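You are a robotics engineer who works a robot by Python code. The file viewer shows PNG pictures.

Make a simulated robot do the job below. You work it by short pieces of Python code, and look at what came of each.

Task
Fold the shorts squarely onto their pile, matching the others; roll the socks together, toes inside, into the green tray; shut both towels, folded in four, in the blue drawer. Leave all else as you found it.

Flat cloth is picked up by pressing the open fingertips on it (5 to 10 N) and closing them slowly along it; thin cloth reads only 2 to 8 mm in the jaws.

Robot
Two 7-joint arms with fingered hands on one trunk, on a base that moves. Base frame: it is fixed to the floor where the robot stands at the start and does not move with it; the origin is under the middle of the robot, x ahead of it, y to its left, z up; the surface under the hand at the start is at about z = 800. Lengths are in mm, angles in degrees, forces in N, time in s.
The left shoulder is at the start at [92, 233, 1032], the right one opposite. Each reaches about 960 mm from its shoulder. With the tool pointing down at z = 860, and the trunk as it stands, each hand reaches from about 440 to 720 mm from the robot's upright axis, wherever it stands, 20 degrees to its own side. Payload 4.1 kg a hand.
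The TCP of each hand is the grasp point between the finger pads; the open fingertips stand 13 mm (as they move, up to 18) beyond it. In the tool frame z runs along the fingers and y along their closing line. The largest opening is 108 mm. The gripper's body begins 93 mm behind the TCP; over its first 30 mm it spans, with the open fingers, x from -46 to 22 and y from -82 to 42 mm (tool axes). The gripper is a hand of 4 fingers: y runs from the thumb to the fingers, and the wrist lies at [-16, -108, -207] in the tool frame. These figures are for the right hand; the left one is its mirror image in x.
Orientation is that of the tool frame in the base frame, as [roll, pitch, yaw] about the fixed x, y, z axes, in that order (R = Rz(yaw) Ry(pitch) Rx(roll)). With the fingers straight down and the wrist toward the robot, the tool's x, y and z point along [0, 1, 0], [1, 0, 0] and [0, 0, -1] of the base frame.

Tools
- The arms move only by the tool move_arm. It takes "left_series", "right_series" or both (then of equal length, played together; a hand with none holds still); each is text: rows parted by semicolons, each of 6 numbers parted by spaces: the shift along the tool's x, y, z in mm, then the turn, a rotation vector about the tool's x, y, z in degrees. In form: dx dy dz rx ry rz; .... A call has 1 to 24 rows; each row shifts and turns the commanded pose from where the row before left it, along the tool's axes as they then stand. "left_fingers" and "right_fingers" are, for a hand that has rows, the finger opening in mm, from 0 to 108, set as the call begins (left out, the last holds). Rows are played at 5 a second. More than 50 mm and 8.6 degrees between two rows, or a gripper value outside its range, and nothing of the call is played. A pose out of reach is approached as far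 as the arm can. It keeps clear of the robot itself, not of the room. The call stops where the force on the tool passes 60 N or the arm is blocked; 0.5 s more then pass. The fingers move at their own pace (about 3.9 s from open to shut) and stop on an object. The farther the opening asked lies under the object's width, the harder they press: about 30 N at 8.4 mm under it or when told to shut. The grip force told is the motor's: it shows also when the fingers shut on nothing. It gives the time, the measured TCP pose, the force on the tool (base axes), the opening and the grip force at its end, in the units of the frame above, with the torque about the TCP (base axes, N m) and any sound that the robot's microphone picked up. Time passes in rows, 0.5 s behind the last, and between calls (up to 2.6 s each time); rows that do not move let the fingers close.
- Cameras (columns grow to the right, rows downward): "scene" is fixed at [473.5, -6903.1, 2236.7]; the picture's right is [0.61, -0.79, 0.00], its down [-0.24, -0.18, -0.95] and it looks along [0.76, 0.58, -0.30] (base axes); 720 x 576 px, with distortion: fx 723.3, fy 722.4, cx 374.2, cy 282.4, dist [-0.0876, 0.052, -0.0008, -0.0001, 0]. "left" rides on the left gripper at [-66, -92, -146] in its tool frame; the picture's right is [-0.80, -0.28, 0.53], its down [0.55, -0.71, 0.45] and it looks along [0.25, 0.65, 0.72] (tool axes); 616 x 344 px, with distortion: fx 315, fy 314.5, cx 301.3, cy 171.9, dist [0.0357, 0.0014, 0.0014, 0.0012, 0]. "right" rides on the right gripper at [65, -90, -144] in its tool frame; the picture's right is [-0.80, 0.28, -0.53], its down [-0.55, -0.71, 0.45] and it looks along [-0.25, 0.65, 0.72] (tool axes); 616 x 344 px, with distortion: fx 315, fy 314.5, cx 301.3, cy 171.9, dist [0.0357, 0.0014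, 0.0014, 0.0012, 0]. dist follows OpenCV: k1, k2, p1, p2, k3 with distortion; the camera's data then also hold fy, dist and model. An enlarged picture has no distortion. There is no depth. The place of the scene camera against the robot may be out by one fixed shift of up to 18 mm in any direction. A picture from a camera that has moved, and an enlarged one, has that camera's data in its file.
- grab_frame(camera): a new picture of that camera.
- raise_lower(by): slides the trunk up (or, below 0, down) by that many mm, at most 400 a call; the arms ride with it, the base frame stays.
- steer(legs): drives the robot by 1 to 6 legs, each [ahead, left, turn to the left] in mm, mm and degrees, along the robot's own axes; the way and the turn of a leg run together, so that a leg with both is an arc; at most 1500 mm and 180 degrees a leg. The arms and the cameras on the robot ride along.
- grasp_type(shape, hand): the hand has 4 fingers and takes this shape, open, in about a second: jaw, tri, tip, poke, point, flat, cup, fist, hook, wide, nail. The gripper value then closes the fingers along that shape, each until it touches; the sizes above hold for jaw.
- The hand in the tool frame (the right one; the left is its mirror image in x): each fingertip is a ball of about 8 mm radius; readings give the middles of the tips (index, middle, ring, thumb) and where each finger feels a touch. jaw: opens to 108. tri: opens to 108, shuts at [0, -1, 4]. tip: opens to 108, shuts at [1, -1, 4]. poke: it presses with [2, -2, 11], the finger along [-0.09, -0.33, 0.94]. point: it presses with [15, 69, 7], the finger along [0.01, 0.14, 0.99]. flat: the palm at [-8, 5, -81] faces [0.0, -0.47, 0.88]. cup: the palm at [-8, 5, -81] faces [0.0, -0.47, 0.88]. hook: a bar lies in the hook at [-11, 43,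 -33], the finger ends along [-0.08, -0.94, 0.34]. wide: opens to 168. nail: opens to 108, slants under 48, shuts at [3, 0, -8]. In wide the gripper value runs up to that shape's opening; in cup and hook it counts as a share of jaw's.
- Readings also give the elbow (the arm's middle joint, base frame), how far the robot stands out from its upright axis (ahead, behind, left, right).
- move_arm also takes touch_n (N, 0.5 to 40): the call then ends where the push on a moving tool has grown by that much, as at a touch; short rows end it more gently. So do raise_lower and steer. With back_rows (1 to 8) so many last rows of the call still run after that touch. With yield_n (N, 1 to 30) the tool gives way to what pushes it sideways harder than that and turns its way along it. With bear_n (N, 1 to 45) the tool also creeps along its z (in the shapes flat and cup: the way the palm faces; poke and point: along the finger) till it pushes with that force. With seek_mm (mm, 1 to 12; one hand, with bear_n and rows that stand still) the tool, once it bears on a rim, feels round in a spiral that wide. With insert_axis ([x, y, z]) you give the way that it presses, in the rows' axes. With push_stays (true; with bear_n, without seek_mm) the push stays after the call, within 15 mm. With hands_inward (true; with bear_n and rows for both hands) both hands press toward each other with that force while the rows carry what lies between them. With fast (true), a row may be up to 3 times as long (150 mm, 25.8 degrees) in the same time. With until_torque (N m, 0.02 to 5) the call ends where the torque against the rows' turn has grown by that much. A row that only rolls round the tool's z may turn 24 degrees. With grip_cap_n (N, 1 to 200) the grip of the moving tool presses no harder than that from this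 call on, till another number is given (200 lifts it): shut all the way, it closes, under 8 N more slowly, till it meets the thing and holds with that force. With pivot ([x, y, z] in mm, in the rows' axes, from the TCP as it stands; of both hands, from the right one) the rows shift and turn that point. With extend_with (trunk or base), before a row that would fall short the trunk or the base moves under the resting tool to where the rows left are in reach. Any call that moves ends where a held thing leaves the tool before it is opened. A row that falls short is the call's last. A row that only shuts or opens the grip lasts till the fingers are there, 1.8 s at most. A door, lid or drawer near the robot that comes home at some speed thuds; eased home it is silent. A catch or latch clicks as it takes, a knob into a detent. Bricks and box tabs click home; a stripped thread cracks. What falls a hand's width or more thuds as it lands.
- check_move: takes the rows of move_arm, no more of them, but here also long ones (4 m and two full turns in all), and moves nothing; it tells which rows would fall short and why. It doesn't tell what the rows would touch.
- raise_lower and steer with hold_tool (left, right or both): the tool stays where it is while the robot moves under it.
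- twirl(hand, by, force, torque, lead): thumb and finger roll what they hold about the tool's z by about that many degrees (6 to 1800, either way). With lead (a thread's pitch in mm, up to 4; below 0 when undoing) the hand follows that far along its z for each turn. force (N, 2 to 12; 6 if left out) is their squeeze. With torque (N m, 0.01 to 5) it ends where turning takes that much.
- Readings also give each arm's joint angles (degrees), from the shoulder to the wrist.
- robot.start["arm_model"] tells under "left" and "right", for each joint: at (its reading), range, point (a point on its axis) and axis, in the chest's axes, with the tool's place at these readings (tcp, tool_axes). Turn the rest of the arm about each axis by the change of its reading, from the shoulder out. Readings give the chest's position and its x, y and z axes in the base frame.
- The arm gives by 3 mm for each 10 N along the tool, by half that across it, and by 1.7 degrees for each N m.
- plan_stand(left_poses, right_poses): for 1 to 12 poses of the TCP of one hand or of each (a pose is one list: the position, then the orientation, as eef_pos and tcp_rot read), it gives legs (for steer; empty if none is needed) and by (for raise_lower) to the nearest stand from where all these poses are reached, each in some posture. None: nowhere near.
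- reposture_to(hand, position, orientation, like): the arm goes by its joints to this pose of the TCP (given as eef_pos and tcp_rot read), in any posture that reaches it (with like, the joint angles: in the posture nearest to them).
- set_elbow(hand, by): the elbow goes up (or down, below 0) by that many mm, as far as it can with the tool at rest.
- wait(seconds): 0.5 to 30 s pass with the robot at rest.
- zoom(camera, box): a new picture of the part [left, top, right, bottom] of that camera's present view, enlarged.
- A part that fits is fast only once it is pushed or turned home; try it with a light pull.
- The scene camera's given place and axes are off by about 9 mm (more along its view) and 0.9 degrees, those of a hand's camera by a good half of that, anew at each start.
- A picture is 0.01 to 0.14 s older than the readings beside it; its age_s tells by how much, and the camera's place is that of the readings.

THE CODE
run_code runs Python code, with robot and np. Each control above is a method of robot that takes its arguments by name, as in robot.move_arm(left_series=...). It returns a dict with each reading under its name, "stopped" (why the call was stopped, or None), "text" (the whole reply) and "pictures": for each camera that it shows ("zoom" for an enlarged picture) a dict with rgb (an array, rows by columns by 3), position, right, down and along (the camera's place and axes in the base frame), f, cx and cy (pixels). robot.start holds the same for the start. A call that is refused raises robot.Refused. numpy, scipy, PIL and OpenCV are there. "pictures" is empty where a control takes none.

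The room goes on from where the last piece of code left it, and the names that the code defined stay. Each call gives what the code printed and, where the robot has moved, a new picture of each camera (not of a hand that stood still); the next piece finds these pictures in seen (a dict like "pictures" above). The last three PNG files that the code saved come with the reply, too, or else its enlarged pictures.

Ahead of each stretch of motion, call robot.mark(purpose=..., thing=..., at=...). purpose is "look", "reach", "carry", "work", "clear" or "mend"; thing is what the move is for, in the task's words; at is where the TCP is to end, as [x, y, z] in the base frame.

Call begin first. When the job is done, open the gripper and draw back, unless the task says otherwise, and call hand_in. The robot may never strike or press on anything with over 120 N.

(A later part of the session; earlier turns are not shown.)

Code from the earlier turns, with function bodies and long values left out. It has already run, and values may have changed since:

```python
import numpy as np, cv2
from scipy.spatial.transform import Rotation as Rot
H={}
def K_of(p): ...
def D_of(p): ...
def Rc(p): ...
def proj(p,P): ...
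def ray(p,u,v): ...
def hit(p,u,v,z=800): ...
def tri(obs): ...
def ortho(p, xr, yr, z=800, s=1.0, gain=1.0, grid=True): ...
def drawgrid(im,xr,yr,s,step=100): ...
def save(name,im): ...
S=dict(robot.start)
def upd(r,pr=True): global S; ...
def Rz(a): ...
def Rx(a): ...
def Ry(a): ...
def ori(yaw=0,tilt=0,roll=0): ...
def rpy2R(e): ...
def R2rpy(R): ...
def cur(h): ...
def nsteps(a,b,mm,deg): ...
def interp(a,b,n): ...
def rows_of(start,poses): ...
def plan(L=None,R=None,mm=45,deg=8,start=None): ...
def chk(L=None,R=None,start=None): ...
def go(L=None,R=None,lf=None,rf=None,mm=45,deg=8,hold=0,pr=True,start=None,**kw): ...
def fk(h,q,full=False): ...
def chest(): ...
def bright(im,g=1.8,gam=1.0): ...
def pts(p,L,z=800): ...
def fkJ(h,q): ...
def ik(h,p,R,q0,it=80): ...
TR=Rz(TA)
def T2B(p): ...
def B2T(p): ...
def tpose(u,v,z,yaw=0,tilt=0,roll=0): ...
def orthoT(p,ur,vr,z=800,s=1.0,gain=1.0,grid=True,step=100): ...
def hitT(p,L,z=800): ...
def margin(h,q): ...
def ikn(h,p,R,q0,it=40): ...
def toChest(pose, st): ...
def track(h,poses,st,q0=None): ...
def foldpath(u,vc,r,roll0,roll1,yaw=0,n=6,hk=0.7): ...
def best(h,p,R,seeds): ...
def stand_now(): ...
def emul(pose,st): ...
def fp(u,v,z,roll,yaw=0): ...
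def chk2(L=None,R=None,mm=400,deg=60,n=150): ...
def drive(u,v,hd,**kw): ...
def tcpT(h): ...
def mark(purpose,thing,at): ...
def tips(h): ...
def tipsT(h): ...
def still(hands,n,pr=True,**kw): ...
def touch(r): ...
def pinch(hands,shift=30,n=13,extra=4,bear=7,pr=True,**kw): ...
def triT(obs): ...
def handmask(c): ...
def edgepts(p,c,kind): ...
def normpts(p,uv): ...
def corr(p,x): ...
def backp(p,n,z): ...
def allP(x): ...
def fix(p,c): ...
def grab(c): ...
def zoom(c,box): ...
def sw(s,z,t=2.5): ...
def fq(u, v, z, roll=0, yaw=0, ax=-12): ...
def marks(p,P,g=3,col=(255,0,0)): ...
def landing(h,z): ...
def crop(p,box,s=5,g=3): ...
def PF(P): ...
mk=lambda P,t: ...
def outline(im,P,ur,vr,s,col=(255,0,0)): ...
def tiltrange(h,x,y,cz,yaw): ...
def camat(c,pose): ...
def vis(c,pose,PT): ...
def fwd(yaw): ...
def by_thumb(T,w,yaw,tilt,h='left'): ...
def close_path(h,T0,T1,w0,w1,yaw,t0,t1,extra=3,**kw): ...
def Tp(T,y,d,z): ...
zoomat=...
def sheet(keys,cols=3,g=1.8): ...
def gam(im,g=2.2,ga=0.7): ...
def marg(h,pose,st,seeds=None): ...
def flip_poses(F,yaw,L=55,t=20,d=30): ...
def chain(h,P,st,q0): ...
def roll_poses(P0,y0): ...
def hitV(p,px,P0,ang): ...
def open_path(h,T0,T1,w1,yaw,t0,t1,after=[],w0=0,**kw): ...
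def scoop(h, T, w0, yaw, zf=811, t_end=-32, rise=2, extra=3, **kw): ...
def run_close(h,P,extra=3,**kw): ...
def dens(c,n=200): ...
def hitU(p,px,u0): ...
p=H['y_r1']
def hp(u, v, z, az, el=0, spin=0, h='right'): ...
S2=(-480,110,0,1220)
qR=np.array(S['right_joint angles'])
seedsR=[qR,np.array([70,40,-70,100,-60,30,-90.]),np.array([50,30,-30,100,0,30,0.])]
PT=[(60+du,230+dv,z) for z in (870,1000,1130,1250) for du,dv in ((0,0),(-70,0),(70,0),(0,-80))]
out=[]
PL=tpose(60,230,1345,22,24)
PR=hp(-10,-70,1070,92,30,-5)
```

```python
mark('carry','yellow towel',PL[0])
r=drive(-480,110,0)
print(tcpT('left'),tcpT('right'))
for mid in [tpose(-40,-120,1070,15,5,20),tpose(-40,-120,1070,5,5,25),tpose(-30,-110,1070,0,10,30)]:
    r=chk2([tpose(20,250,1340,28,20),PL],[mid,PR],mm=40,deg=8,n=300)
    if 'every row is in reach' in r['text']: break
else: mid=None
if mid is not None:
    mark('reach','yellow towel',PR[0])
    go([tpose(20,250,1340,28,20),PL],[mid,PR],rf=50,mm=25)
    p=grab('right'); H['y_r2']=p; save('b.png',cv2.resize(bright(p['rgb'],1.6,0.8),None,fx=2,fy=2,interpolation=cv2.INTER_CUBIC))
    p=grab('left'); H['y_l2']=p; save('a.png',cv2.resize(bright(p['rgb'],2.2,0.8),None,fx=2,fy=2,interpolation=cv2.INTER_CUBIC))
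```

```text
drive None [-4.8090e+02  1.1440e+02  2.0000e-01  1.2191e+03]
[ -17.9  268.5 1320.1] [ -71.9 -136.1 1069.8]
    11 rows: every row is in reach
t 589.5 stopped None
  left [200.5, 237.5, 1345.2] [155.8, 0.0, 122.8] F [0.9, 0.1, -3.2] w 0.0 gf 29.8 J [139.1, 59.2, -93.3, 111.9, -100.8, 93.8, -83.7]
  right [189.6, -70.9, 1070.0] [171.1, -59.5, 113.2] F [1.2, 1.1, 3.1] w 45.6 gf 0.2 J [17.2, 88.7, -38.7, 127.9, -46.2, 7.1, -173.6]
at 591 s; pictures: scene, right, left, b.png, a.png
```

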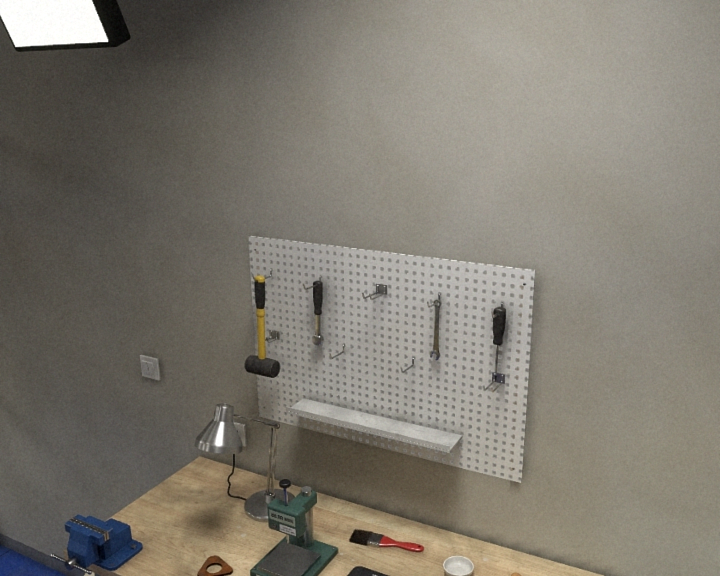

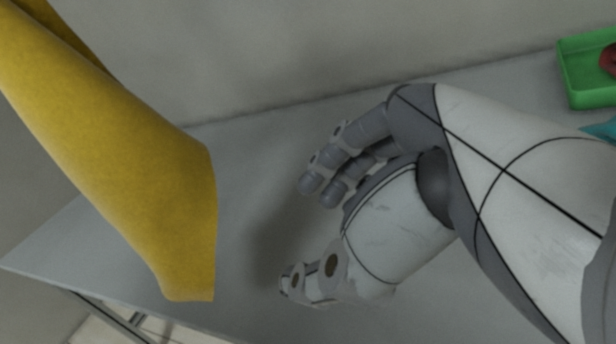

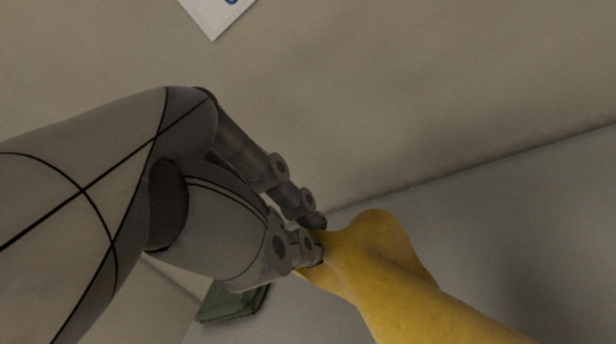

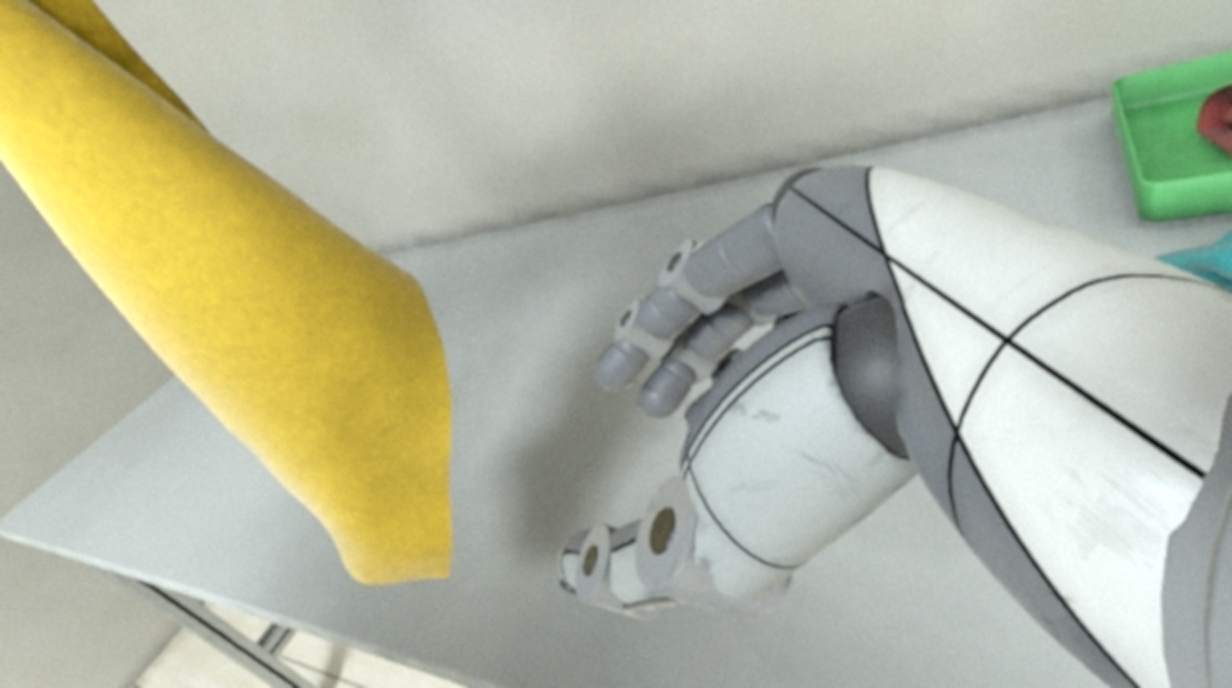

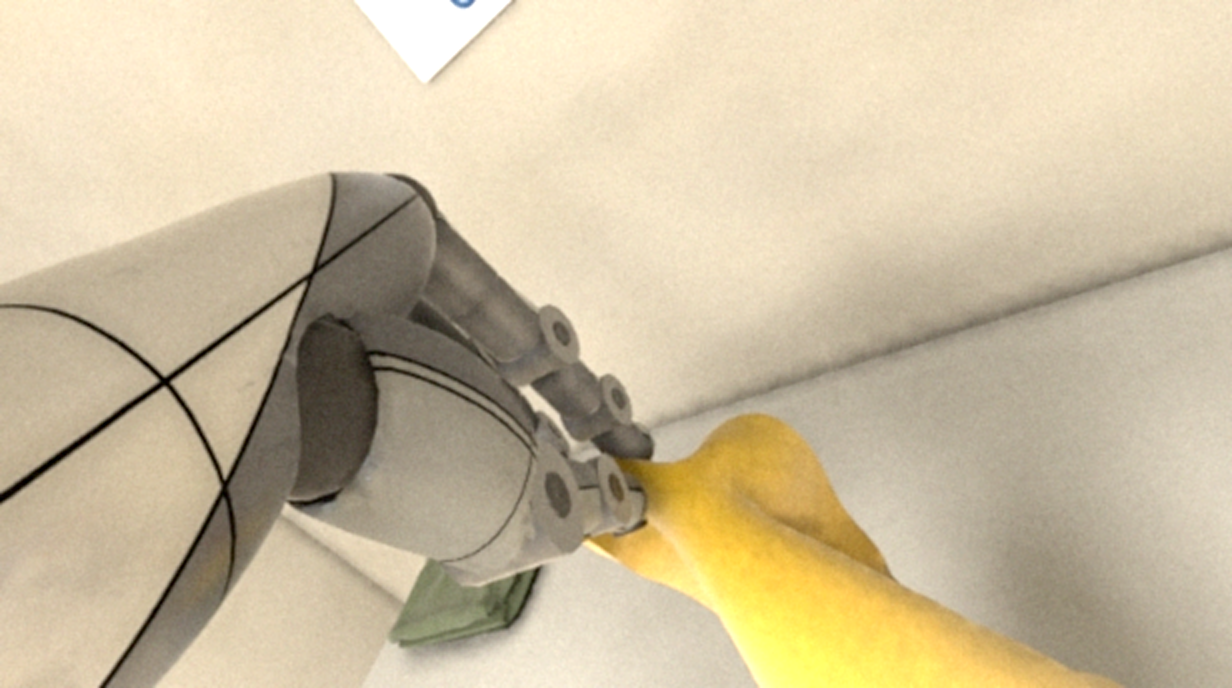

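```python
qL=np.array(S['left_joint angles']); st=stand_now()
def leanp(u,v,z,yaw,lean,az):
    # tool at this yaw, fingertips leaned by 'lean' toward table azimuth az
    ax=np.array([*fwd(az-90),0]); Rl=Rot.from_rotvec(ax*np.radians(lean)).as_matrix()
    return (T2B([u,v,z]),TR@Rl@ori(yaw))
print((TR.T@leanp(0,0,0,0,30,0)[1][:,2]).round(2))
for cz in (1219,1400):
  for (u,v) in [(60,230),(0,200)]:
    for lean in (25,45):
        q=qL; o=[]
        for yaw in (22,50,80,110,140,170,200):
            p_,R_=toChest(leanp(u,v,1345,yaw,lean,0),(st[0],st[1],st[2],cz)); q1,e,_=ikn('left',p_,R_,q,50)
            if e<3: q=q1; o.append(round(margin('left',q)))
            else: o.append(-round(e))
        print(cz,u,v,lean,o,q.round(0))
for lean in (0,20,40):
    q=qL;o=[]
    for yaw in (0,-20,-40,-60,-80,-100):
        p_,R_=toChest(leanp(60,150,1345,yaw,lean,-40),st); q1,e,_=ikn('left',p_,R_,q,50)
        if e<3: q=q1; o.append(round(margin('left',q)))
        else: o.append(-round(e))
    print('neg',lean,o,q.round(0))
z=zoom('right',[0,0,240,160]); save('a.png',cv2.resize(bright(z['rgb'],1.8,0.8),None,fx=2,fy=2,interpolation=cv2.INTER_CUBIC))
```

```text
[ 0.5   0.   -0.87]
1219 60 230 25 [27, 17, 13, 10, 9, 13, 23] [ 137.   54. -119.   78.  -26.   92.   54.]
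1219 60 230 45 [16, 15, 14, 15, 18, 25, 34] [ 136.   63. -106.   92.  -45.   78.   64.]
1219 0 200 25 [23, 15, 12, 10, 11, 16, 28] [ 141.   56. -116.   89.  -24.   87.   61.]
1219 0 200 45 [12, 13, 13, 15, 18, 26, 30] [ 140.   63. -104.  101.  -44.   76.   73.]
1400 60 230 25 [15, 20, 19, 20, 23, 30, 37] [ 119.   58. -110.   95.  -41.   73.   61.]
1400 60 230 45 [6, 15, 19, 24, 30, 38, 35] [ 117.   63. -101.  109.  -64.   62.   77.]
1400 0 200 25 [9, 19, 21, 23, 27, 35, 37] [ 123.   58. -110.  106.  -41.   67.   69.]
1400 0 200 45 [3, 13, 21, 27, 31, 30, 26] [ 124.   61. -103.  118.  -63.   58.   87.]
neg 0 [33, 37, 14, -85, 14, 17] [121.  56. -78.  89. 147. -75. -37.]
neg 20 [36, 35, 25, -20, -285, -464] [ 116.   69.  -76.  106.  -82.   51. -147.]
neg 40 [21, 20, 23, 11, 14, 12] [ 155.   62. -133.  106. -152.  -34. -111.]
at 594 s; pictures: a.png
```

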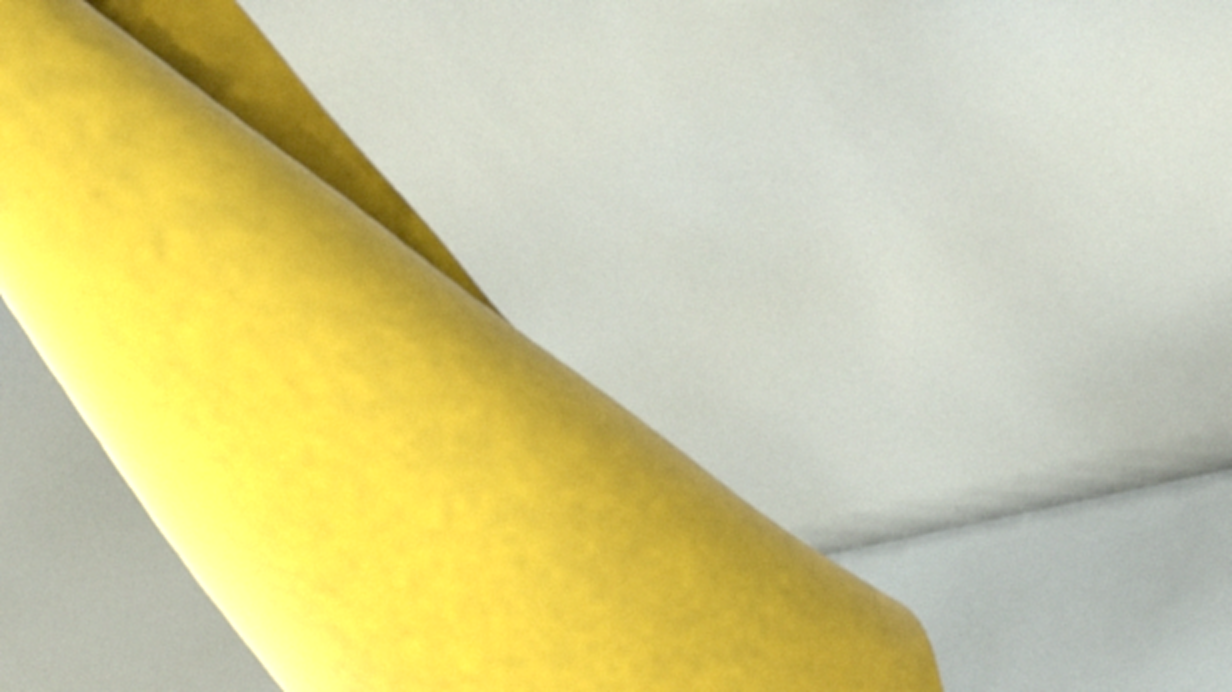

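```python
W=[leanp(50,215,1345,y_,26,0) for y_ in (60,100,150)]
r=chk2(W,mm=100,deg=20,n=300)
if 'every row is in reach' in r['text']:
    mark('work','yellow towel',W[-1][0])
    go(W,mm=30,deg=8.3)
    p=grab('right'); H['y_r3']=p; save('b.png',cv2.resize(bright(p['rgb'],1.6,0.8),None,fx=2,fy=2,interpolation=cv2.INTER_CUBIC))
    p=grab('left'); H['y_l3']=p; save('a.png',cv2.resize(bright(p['rgb'],2.2,0.8),None,fx=2,fy=2,interpolation=cv2.INTER_CUBIC))
```

```text
8 rows: every row is in reach
t 598.5 stopped None
  left [193.8, 219.6, 1344.6] [-157.3, 12.4, -106.3] F [1.9, 1.0, -1.7] w 0.0 gf 30.0 J [142.6, 45.1, -118.3, 78.2, -41.6, 105.7, 16.8]
  right [189.8, -71.0, 1070.2] [171.3, -59.6, 113.1] F [1.4, 0.2, 3.5] w 45.6 gf 0.1 J [17.4, 88.8, -38.8, 127.9, -46.1, 7.0, -173.4]
at 600 s; pictures: scene, left, b.png, a.png
```

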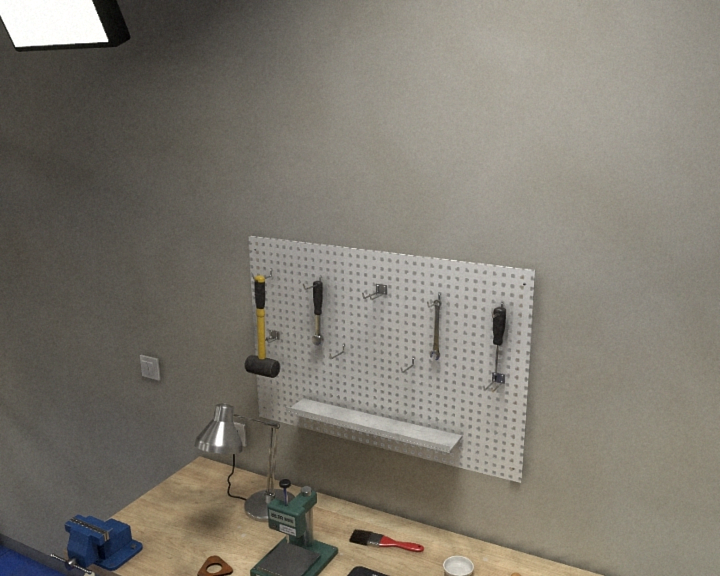

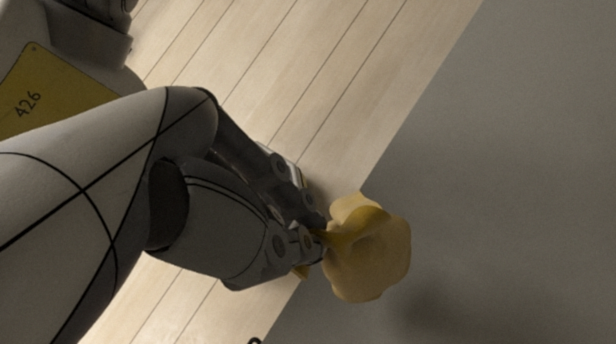

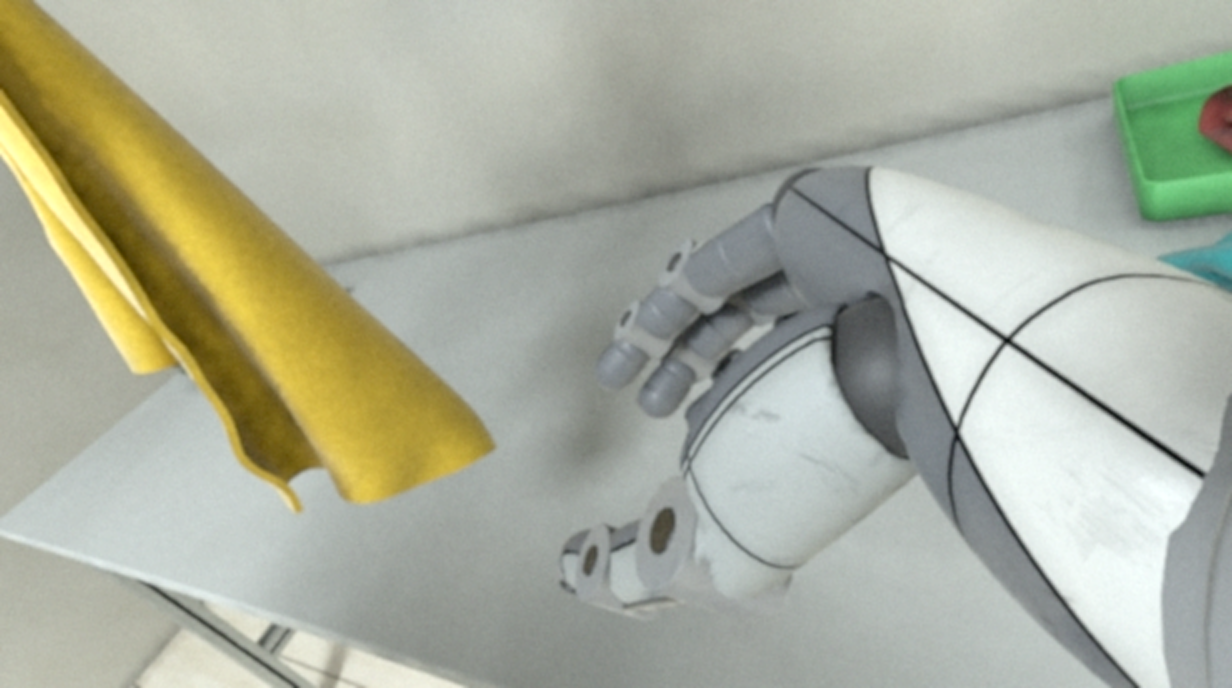

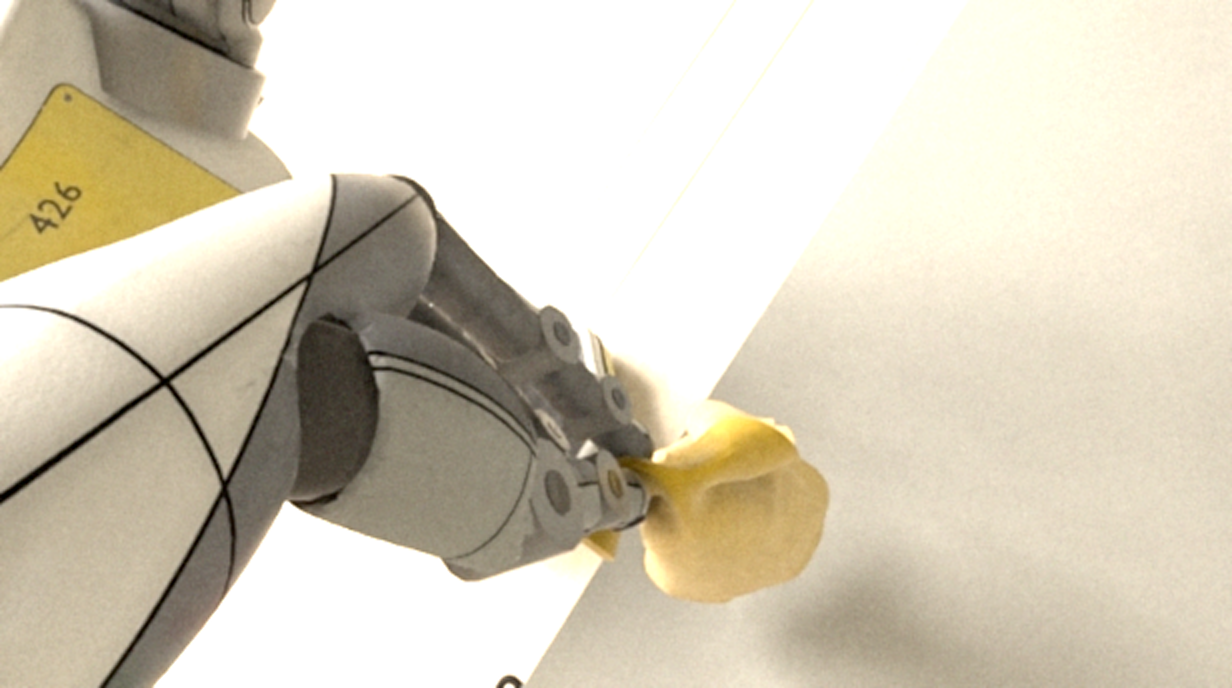

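```python
p=H['y_r3']; o=B2T(p['position']); print('cam',o.round(0),'A',tcpT('left'))
def ray(p,px):
    o=B2T(p['position']); q=cv2.undistortPoints(np.array([[px]],float),K_of(p),np.array(D_of(p),float))[0,0]
    d=np.array(p['right'])*q[0]+np.array(p['down'])*q[1]+np.array(p['along']); d=TR.T@d; return o,d/np.linalg.norm(d)
A_=tcpT('left')
for nm,px in [('D',(149,256)),('edge mid',(75,155)),('edge top',(1,46)),('tube',(247,223)),('Bfold',(68,185))]:
    o,d=ray(p,px); print(nm,d.round(2),[(tuple((o+t*d).round(0).astype(int).tolist()),round(np.linalg.norm(o+t*d-A_))) for t in (400,440,480,520,560)])
z=zoom('right',[20,100,260,290]); H['y_zr3']=z; save('a.png',cv2.resize(bright(z['rgb'],1.8,0.8),None,fx=2,fy=2,interpolation=cv2.INTER_CUBIC))
z=zoom('left',[280,180,430,315]); H['y_zl3']=z; save('b.png',cv2.resize(bright(z['rgb'],2.0,0.9),None,fx=2,fy=2,interpolation=cv2.INTER_CUBIC))
```

```text
cam [-116. -175. 1197.] A [  49.6  214.1 1344.6]
D [ 0.25  0.85 -0.46] [((-15, 165, 1012), 342), ((-4, 199, 993), 356), ((6, 233, 975), 373), ((16, 267, 956), 393), ((26, 301, 938), 417)]
edge mid [ 0.34  0.93 -0.16] [((18, 196, 1133), 215), ((32, 233, 1126), 220), ((45, 270, 1120), 232), ((59, 308, 1114), 249), ((72, 345, 1107), 272)]
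edge top [0.39 0.92 0.1 ] [((40, 191, 1237), 110), ((55, 228, 1241), 105), ((71, 265, 1245), 114), ((86, 301, 1249), 134), ((102, 338, 1253), 163)]
tube [ 0.46  0.69 -0.56] [((68, 100, 973), 389), ((87, 128, 950), 405), ((105, 155, 928), 424), ((124, 183, 906), 446), ((142, 210, 883), 471)]
Bfold [ 0.28  0.94 -0.21] [((-5, 200, 1113), 238), ((6, 238, 1105), 245), ((17, 275, 1097), 257), ((28, 313, 1088), 275), ((39, 350, 1080), 298)]
at 605 s; pictures: a.png, b.png
```

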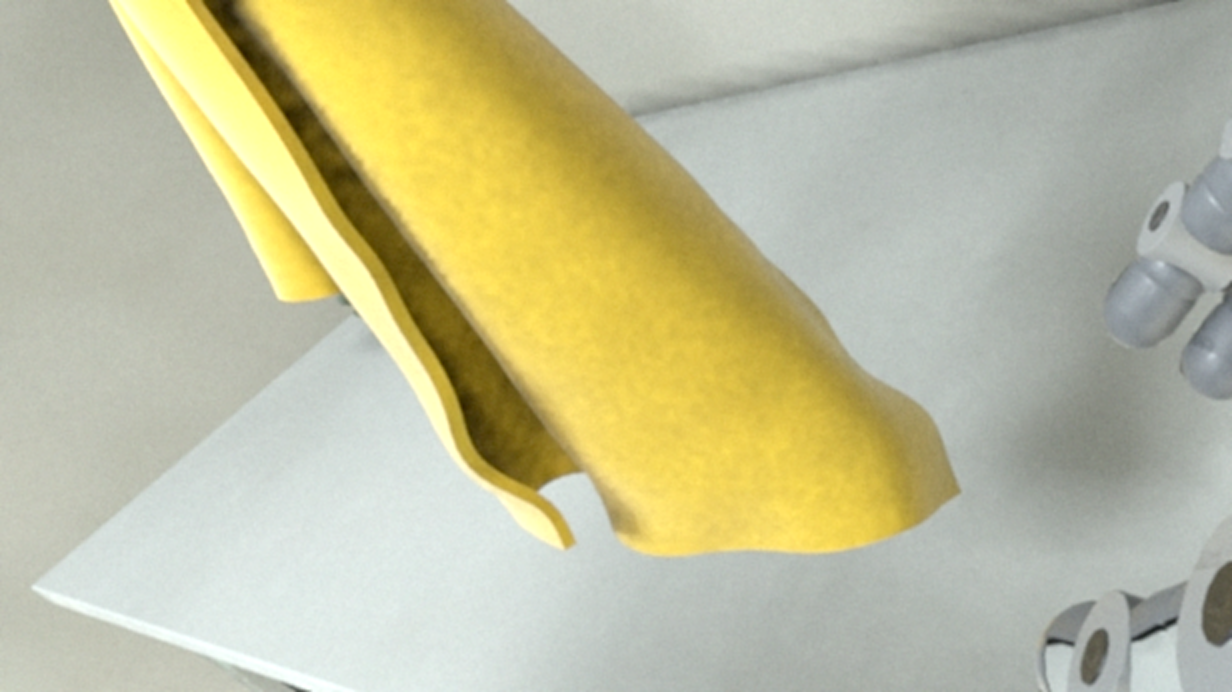

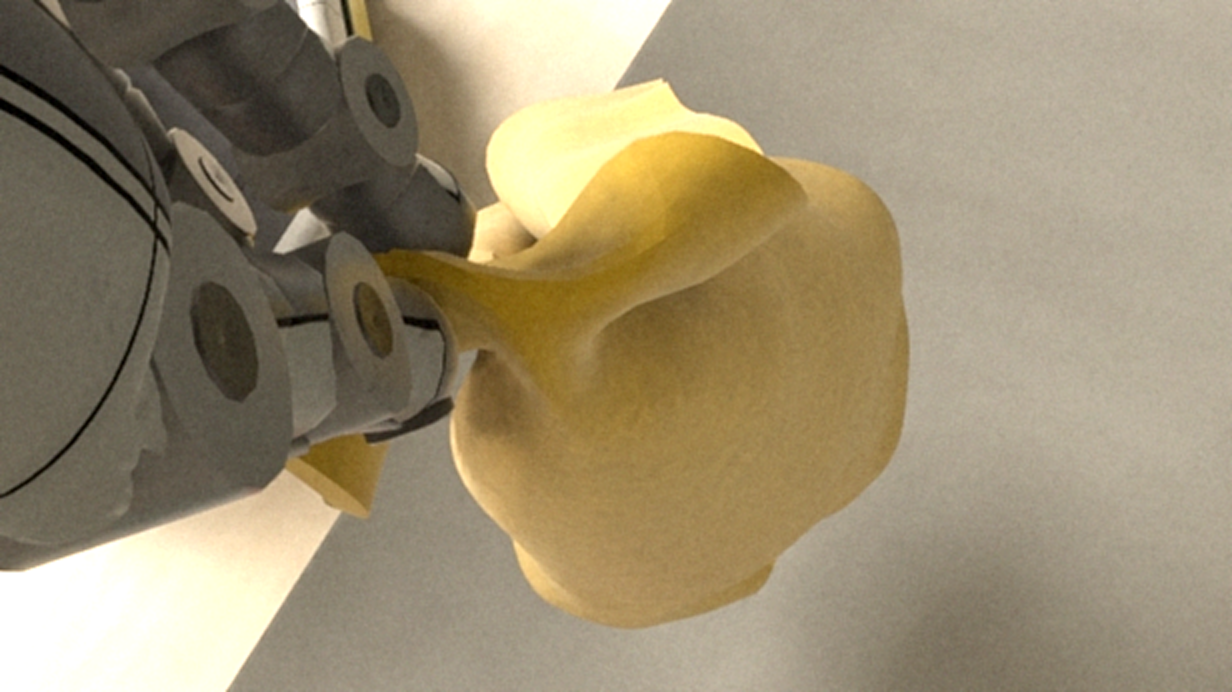

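```python
a=H['y_zl3']; b=H['y_zr3']
for nm,pa,pb in [('D?',(366,515),(568,548)),('D?2',(663,80),(568,548)),('C?',(765,590),(958,490)),('B?',(663,80),(280,298)),('x',(366,515),(958,490))]:
    print(nm,end=' '); X=triT([(a,pa[0]/2,pa[1]/2),(b,pb[0]/2,pb[1]/2)]); print('   dist',np.linalg.norm(X-A_).round(0))
print(B2T(a['position']).round(0))
for px in [(366,515),(663,80),(765,590),(630,628),(905,350)]:
    o,d=ray(a,(px[0]/2,px[1]/2)); print(px,[(o+d*(zz-o[2])/d[2]).round(0).tolist() for zz in (1300,1100,1000,950,850)])
```

```text
D? Traceback (most recent call last):
  File "code180", line 3, in <module>
    print(nm,end=' '); X=triT([(a,pa[0]/2,pa[1]/2),(b,pb[0]/2,pb[1]/2)]); print('   dist',np.linalg.norm(X-A_).round(0))
                         ~~~~^^^^^^^^^^^^^^^^^^^^^^^^^^^^^^^^^^^^^^^^^^^
  File "code41", line 3, in triT
    X,e=tri(obs); print(B2T(X).round(1),e); return B2T(X)
        ~~~^^^^^
  File "code2", line 32, in tri
    d=ray(p,u,v); M=np.eye(3)-np.outer(d,d); A+=M; b+=M@np.array(p['position'])
TypeError: ray() takes 2 positional arguments but 3 were given
at 605 s; pictures: none, as the robot has not moved
```

```python
rayT=ray
def ray(p,u,v):
    q=cv2.undistortPoints(np.array([[(u,v)]],float),K_of(p),np.array(D_of(p),float))[0,0]
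    d=np.array(p['right'])*q[0]+np.array(p['down'])*q[1]+np.array(p['along']); return d/np.linalg.norm(d)
for nm,pa,pb in [('D?',(366,515),(568,548)),('D?2',(663,80),(568,548)),('C?',(765,590),(958,490)),('B?',(663,80),(280,298)),('x',(366,515),(958,490))]:
    print(nm,end=' '); X=triT([(a,pa[0]/2,pa[1]/2),(b,pb[0]/2,pb[1]/2)]); print('   dist',np.linalg.norm(X-A_).round(0))
print(B2T(a['position']).round(0))
for px in [(366,515),(663,80),(765,590),(630,628),(905,350)]:
    o,d=rayT(a,(px[0]/2,px[1]/2)); print(px,[(o+d*(zz-o[2])/d[2]).round(0).tolist() for zz in (1300,1100,1000,950,850)])
```

```text
D? [   6.9  149.  1018.7] [array([-20.3, -28.6]), array([ 29.6, -24.1])]
   dist 335.0
D?2 [ 29.5 311.6 939. ] [array([5.5, 7.3]), array([-6.9,  4.6])]
   dist 418.0
C? [138.7 185.  868.5] [array([ -5.4, -10.2]), array([ 6.1, -6.1])]
   dist 485.0
B? [  33.4  293.7 1093.3] [array([ -9.3, -11.1]), array([11.3, -5.9])]
   dist 264.0
x [ 43.7 113.8 951.4] [array([16.8, 45.3]), array([-36.9,  28. ])]
   dist 406.0
[  88.  227. 1526.]
(366, 515) [[61.0, 189.0, 1300.0], [36.0, 156.0, 1100.0], [24.0, 139.0, 1000.0], [18.0, 131.0, 950.0], [6.0, 114.0, 850.0]]
(663, 80) [[63.0, 260.0, 1300.0], [41.0, 290.0, 1100.0], [30.0, 305.0, 1000.0], [25.0, 312.0, 950.0], [14.0, 327.0, 850.0]]
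(765, 590) [[108.0, 211.0, 1300.0], [125.0, 197.0, 1100.0], [134.0, 190.0, 1000.0], [138.0, 187.0, 950.0], [147.0, 180.0, 850.0]]
(630, 628) [[97.0, 197.0, 1300.0], [104.0, 171.0, 1100.0], [108.0, 158.0, 1000.0], [109.0, 152.0, 950.0], [113.0, 139.0, 850.0]]
(905, 350) [[108.0, 246.0, 1300.0], [125.0, 264.0, 1100.0], [133.0, 272.0, 1000.0], [138.0, 277.0, 950.0], [146.0, 285.0, 850.0]]
at 605 s; pictures: none, as the robot has not moved
```

```python
b2=zoom('right',[20,100,260,290]); a2=zoom('left',[280,180,430,315]); p2=grab('right')
H['y_zr4']=b2; H['y_zl4']=a2; H['y_r4']=p2
save('a.png',np.vstack([np.hstack([bright(b['rgb'],1.8,0.8),bright(b2['rgb'],1.8,0.8)]),np.hstack([bright(a['rgb'],2,0.9),bright(a2['rgb'],2,0.9)])]))
z=zoom('right',[0,0,150,120]); save('b.png',cv2.resize(bright(z['rgb'],1.5,0.8),None,fx=2,fy=2,interpolation=cv2.INTER_CUBIC))
```

```text
at 608 s; pictures: a.png, b.png
```

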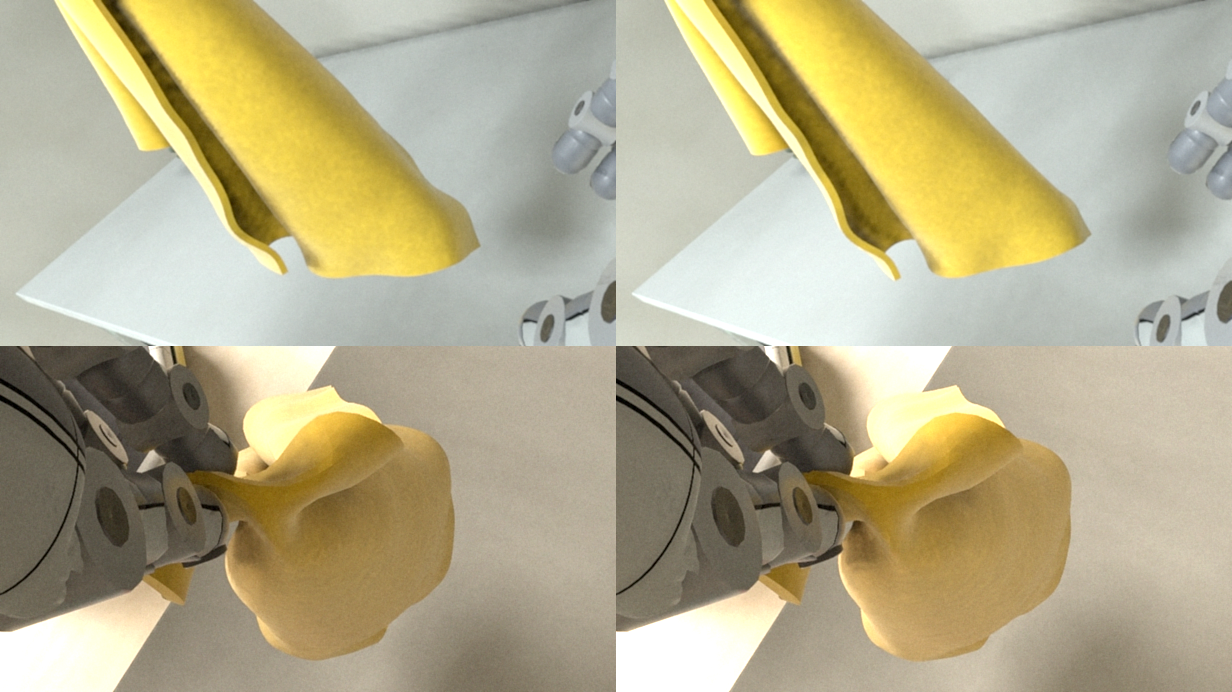

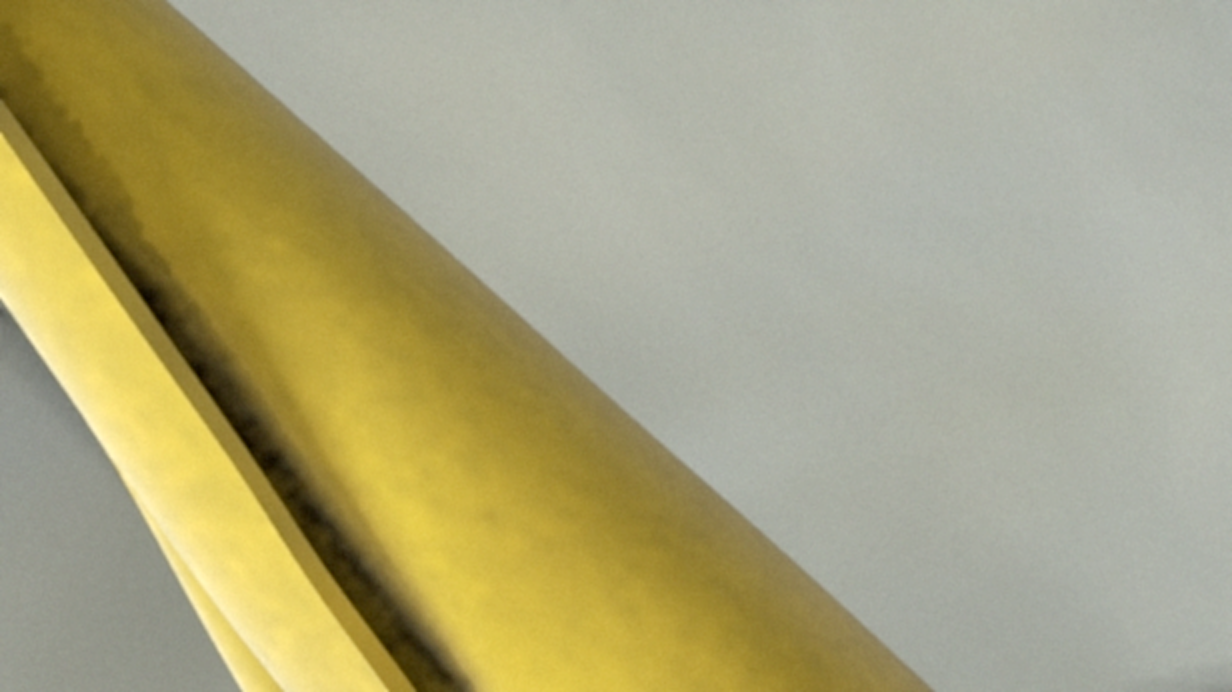

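```python
qR=np.array(S['right_joint angles']); st=stand_now()
def track(h,P,st,q0,start=None,mm=40,deg=10):
    # follow a path of poses with own IK, return min margin and final joints
    q=q0; ms=[]; last=start or cur(h)
    for pose in P:
        m=99
        for pp in interp(last,pose,nsteps(last,pose,mm,deg)):
            p_,R_=toChest(pp,st); q1,e,_=ikn(h,p_,R_,q,25)
            q=q1; m=min(m,margin(h,q) if e<3 else -e)
        ms.append(round(m)); last=pose
    return ms,q.round(0).astype(int).tolist()
for (u,v) in [(-8,185),(60,130),(100,100)]:
    for az,el in [(72,10),(72,30),(85,10),(85,30),(100,20)]:
        pre_=hp(u-110*np.cos(np.radians(az)),v-110*np.sin(np.radians(az)),1030+30,az,el); g_=hp(u,v,1020,az,el)
        print((u,v,az,el),track('right',[pre_,g_,hp(80,-70,1150,90,45),tpose(100,-80,1150,0,10,20)],st,qR),track('right',[pre_,g_],st,qR)[1])
```

```text
(-8, 185, 72, 10) ([1, 4, 8, 24], [121, 83, -115, 118, -105, 34, -102]) [79, 37, -122, 131, -36, -85, -153]
(-8, 185, 72, 30) ([-40, -345, 3, 23], [121, 83, -115, 118, -105, 34, -102]) [105, 31, -136, 139, -12, -83, -146]
(-8, 185, 85, 10) ([10, 12, 13, 26], [119, 84, -113, 118, -105, 35, -103]) [75, 46, -116, 126, -47, -60, -151]
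(-8, 185, 85, 30) ([3, 5, 7, 26], [120, 83, -114, 118, -105, 34, -102]) [101, 41, -132, 134, -25, -64, -154]
(-8, 185, 100, 20) ([19, 22, 21, 26], [64, 79, -42, 118, -108, 62, -115]) [37, 44, -45, 121, -131, 32, -90]
(60, 130, 72, 10) ([10, 13, 15, 25], [121, 83, -115, 118, -105, 34, -102]) [74, 51, -114, 124, -42, -65, -151]
(60, 130, 72, 30) ([3, 5, 6, 23], [122, 83, -116, 118, -105, 34, -102]) [98, 47, -131, 132, -19, -65, -155]
(60, 130, 85, 10) ([21, 24, 21, 26], [119, 84, -112, 118, -105, 35, -103]) [64, 57, -98, 117, -54, -38, -148]
(60, 130, 85, 30) ([17, 17, 11, 26], [120, 83, -114, 118, -105, 34, -102]) [97, 53, -129, 125, -34, -45, -152]
(60, 130, 100, 20) ([17, 31, 29, 26], [64, 79, -43, 118, -108, 62, -115]) [39, 50, -47, 108, -100, 21, -120]
(100, 100, 72, 10) ([17, 19, 20, 26], [120, 83, -114, 118, -105, 34, -102]) [69, 56, -106, 118, -45, -53, -149]
(100, 100, 72, 30) ([11, 12, 8, 24], [121, 83, -115, 118, -105, 34, -102]) [97, 53, -130, 126, -23, -55, -154]
(100, 100, 85, 10) ([19, 30, 25, 25], [117, 84, -110, 119, -105, 36, -103]) [57, 60, -86, 110, -61, -25, -142]
(100, 100, 85, 30) ([21, 21, 16, 26], [119, 84, -112, 118, -105, 35, -103]) [95, 58, -126, 117, -39, -35, -148]
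(100, 100, 100, 20) ([16, 22, 31, 26], [60, 76, -36, 118, -109, 66, -117]) [32, 44, -35, 100, -89, 32, -140]
at 608 s; pictures: none, as the robot has not moved
```

```python
WL=[leanp(125,160,1345,168,26,0)]; WR=[hp(10,-60,1075,98,20)]
r=chk2(WL,WR,mm=40,deg=10,n=300)
if 'every row is in reach' in r['text']:
    mark('reach','yellow towel',T2B([78,110,1020]))
    go(WL,WR,rf=50,mm=12,deg=3,hold=2)
```

```text
3 rows: every row is in reach
t 611.7 stopped None
  left [279.3, 181.2, 1345.2] [-154.2, 5.5, -90.1] F [0.8, 0.0, -0.6] w 0.0 gf 30.4 J [135.6, 33.5, -120.9, 54.5, -32.6, 107.1, 23.2]
  right [206.8, -55.3, 1074.4] [180.0, -70.2, 108.8] F [0.7, 1.4, 3.6] w 45.6 gf 0.0 J [13.0, 73.2, -26.1, 118.8, -53.5, 23.3, -162.7]
at 612 s; pictures: scene, right, left
```

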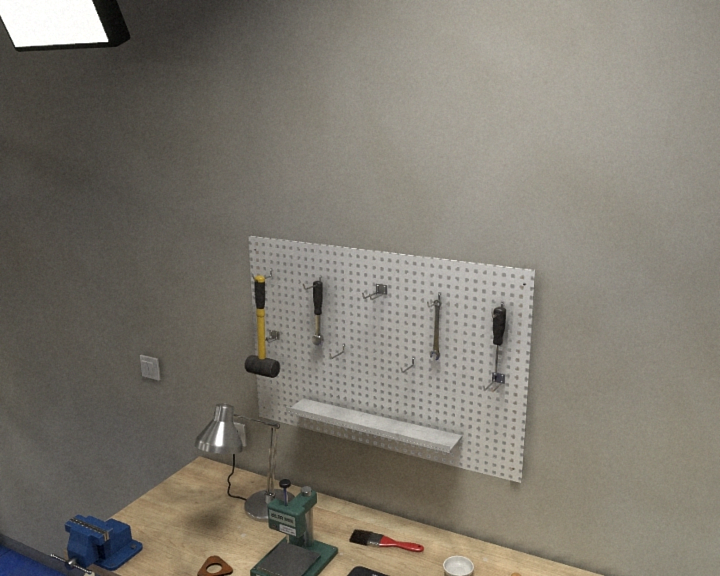

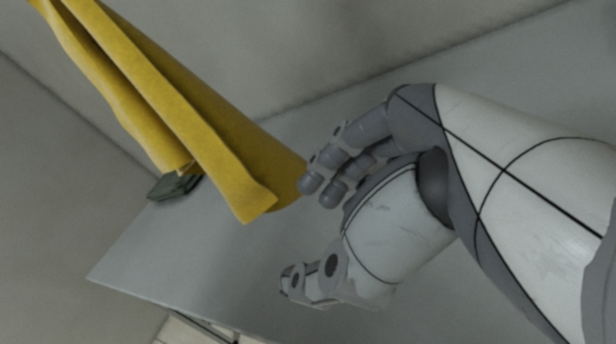

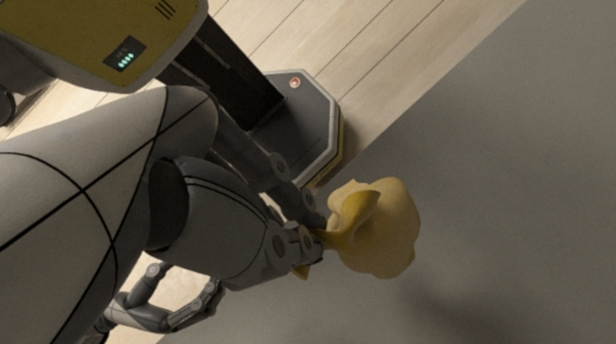

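```python
p=grab('right'); H['y_r5']=p; save('b.png',cv2.resize(bright(p['rgb'],1.6,0.8),None,fx=2,fy=2,interpolation=cv2.INTER_CUBIC))
print(B2T(p['position']).round(0))
```

```text
[ -78. -191. 1190.]
at 615 s; pictures: b.png
```

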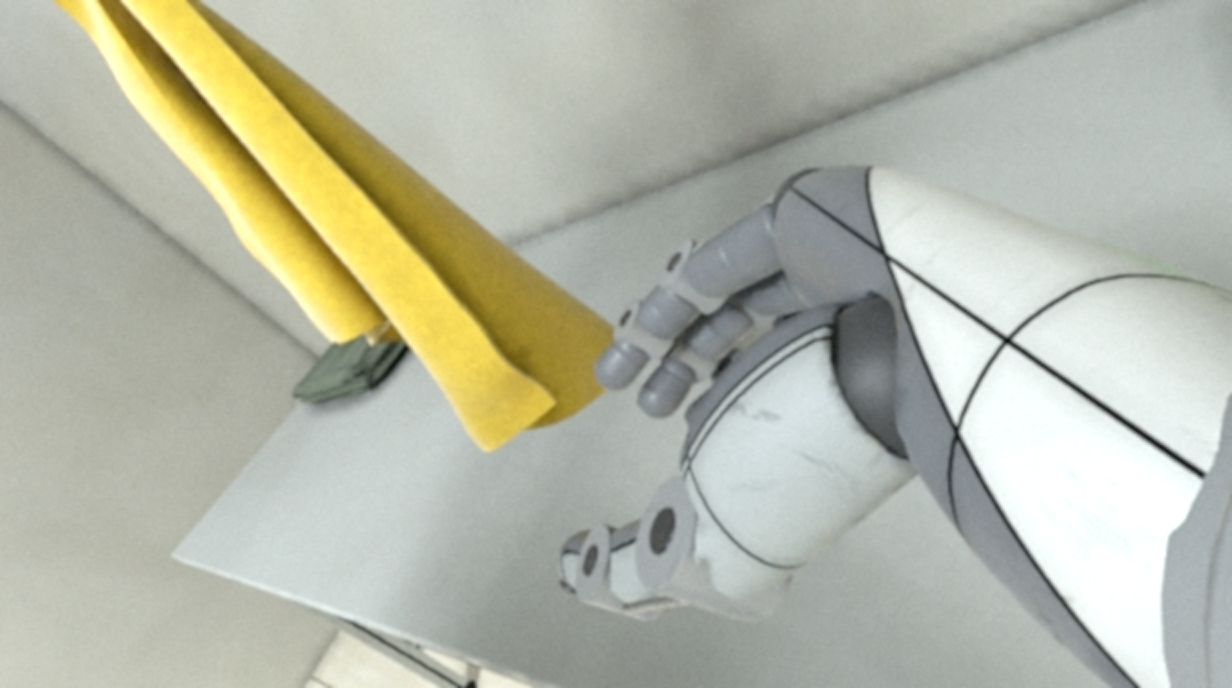

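```python
def moved(p,A0,A1,dyaw):
    # camera as it would stand had it ridden with the towel
    R_=Rz(dyaw); q=dict(p); q['position']=T2B(A1)+R_@(np.array(p['position'])-T2B(A0))
    for k in ('right','down','along'): q[k]=R_@np.array(p[k])
    return q
z5=zoom('right',[170,120,320,240]); H['y_zr5']=z5; save('a.png',cv2.resize(bright(z5['rgb'],1.6,0.8),None,fx=2,fy=2,interpolation=cv2.INTER_CUBIC))
A1=tcpT('left')
for dy in (14,18,22):
    m=moved(H['y_zr4'],A_,A1,dy)
    print(dy,end=' '); X=triT([(m,897-616,279),(H['y_r5'],277,201)]); print(np.linalg.norm(X-A1))
o,d=rayT(H['y_r5'],(244,224)); print([(o+t*d).round(0).tolist() for t in (360,380,400,420,440)])
```

```text
14 [  74.5   55.6 1032.1] [array([4.2, 6.2]), array([-2.8, -2.6])]
334.12789454122736
18 [  81.6   67.3 1024.4] [array([3.9, 5.9]), array([-2.7, -2.4])]
336.9410727580127
22 [  87.    76.4 1018.3] [array([3.6, 5.6]), array([-2.6, -2.2])]
339.6900480943498
[[51.0, 100.0, 1022.0], [58.0, 117.0, 1012.0], [65.0, 133.0, 1003.0], [73.0, 149.0, 994.0], [80.0, 165.0, 984.0]]
at 618 s; pictures: a.png
```

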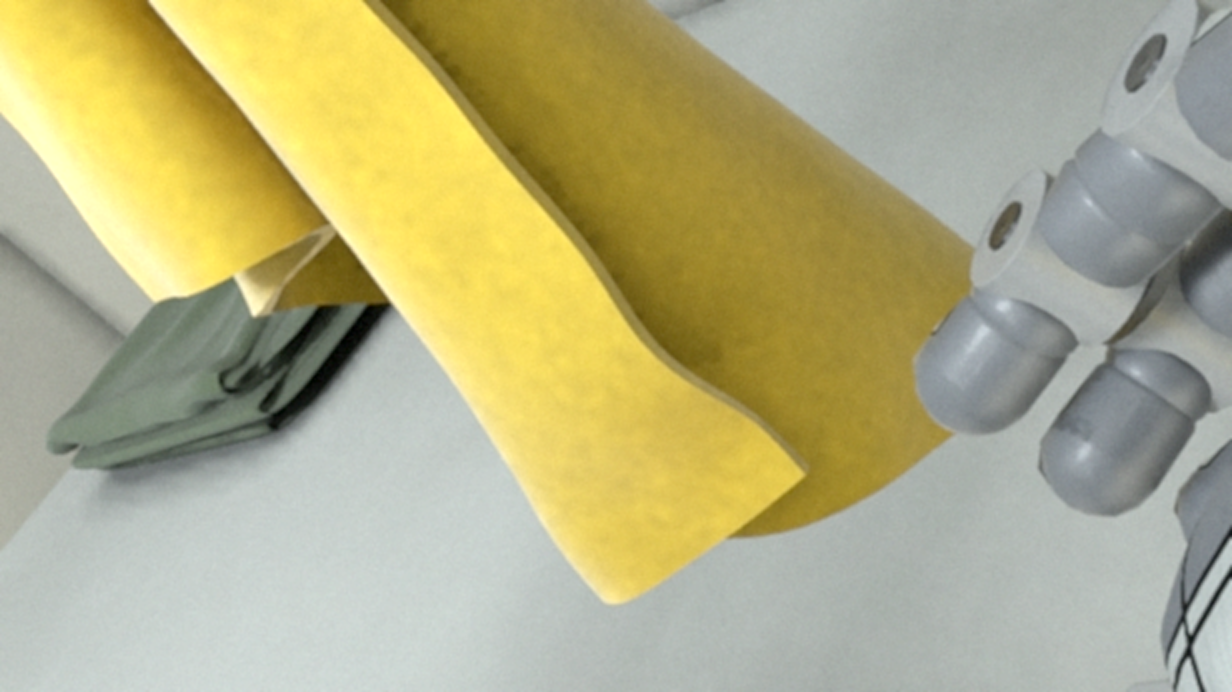

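```python
for P in [hp(80,0,1055,100,18),hp(90,10,1050,100,18),hp(95,15,1045,100,18)]:
    print(vis('right',P,[(82,67,1024),(62,125,1008),(85,85,1100)]))
WR=[hp(90,5,1050,100,18)]
r=chk2(None,WR+[hp(78,86,1040,100,18)],mm=40,deg=10,n=300)
if 'every row is in reach' in r['text']:
    go(None,WR,mm=22,deg=4)
    p=grab('right'); H['y_r6']=p; z=zoomat('right',(80,80,1040),75); H['y_zr6']=z
    save('b.png',cv2.resize(bright(z['rgb'],1.6,0.8),None,fx=2,fy=2,interpolation=cv2.INTER_CUBIC))
```

```text
[(273, 244, ''), (235, 271, ''), (195, 184, '')]
[(271, 252, ''), (232, 279, ''), (187, 189, '')]
[(268, 255, ''), (228, 282, ''), (180, 189, '')]
    6 rows: every row is in reach
t 620.5 stopped None
  left [279.4, 181.4, 1345.1] [-154.2, 5.5, -90.1] F [0.3, -0.8, -0.9] w 0.0 gf 30.1 J [135.7, 33.5, -120.9, 54.5, -32.6, 107.2, 23.2]
  right [273.2, 22.8, 1050.3] [-179.4, -72.0, 110.5] F [0.6, 1.0, 3.0] w 45.6 gf 0.0 J [28.9, 58.6, -35.9, 104.5, -62.4, 27.6, -157.3]
at 622 s; pictures: scene, right, b.png
```

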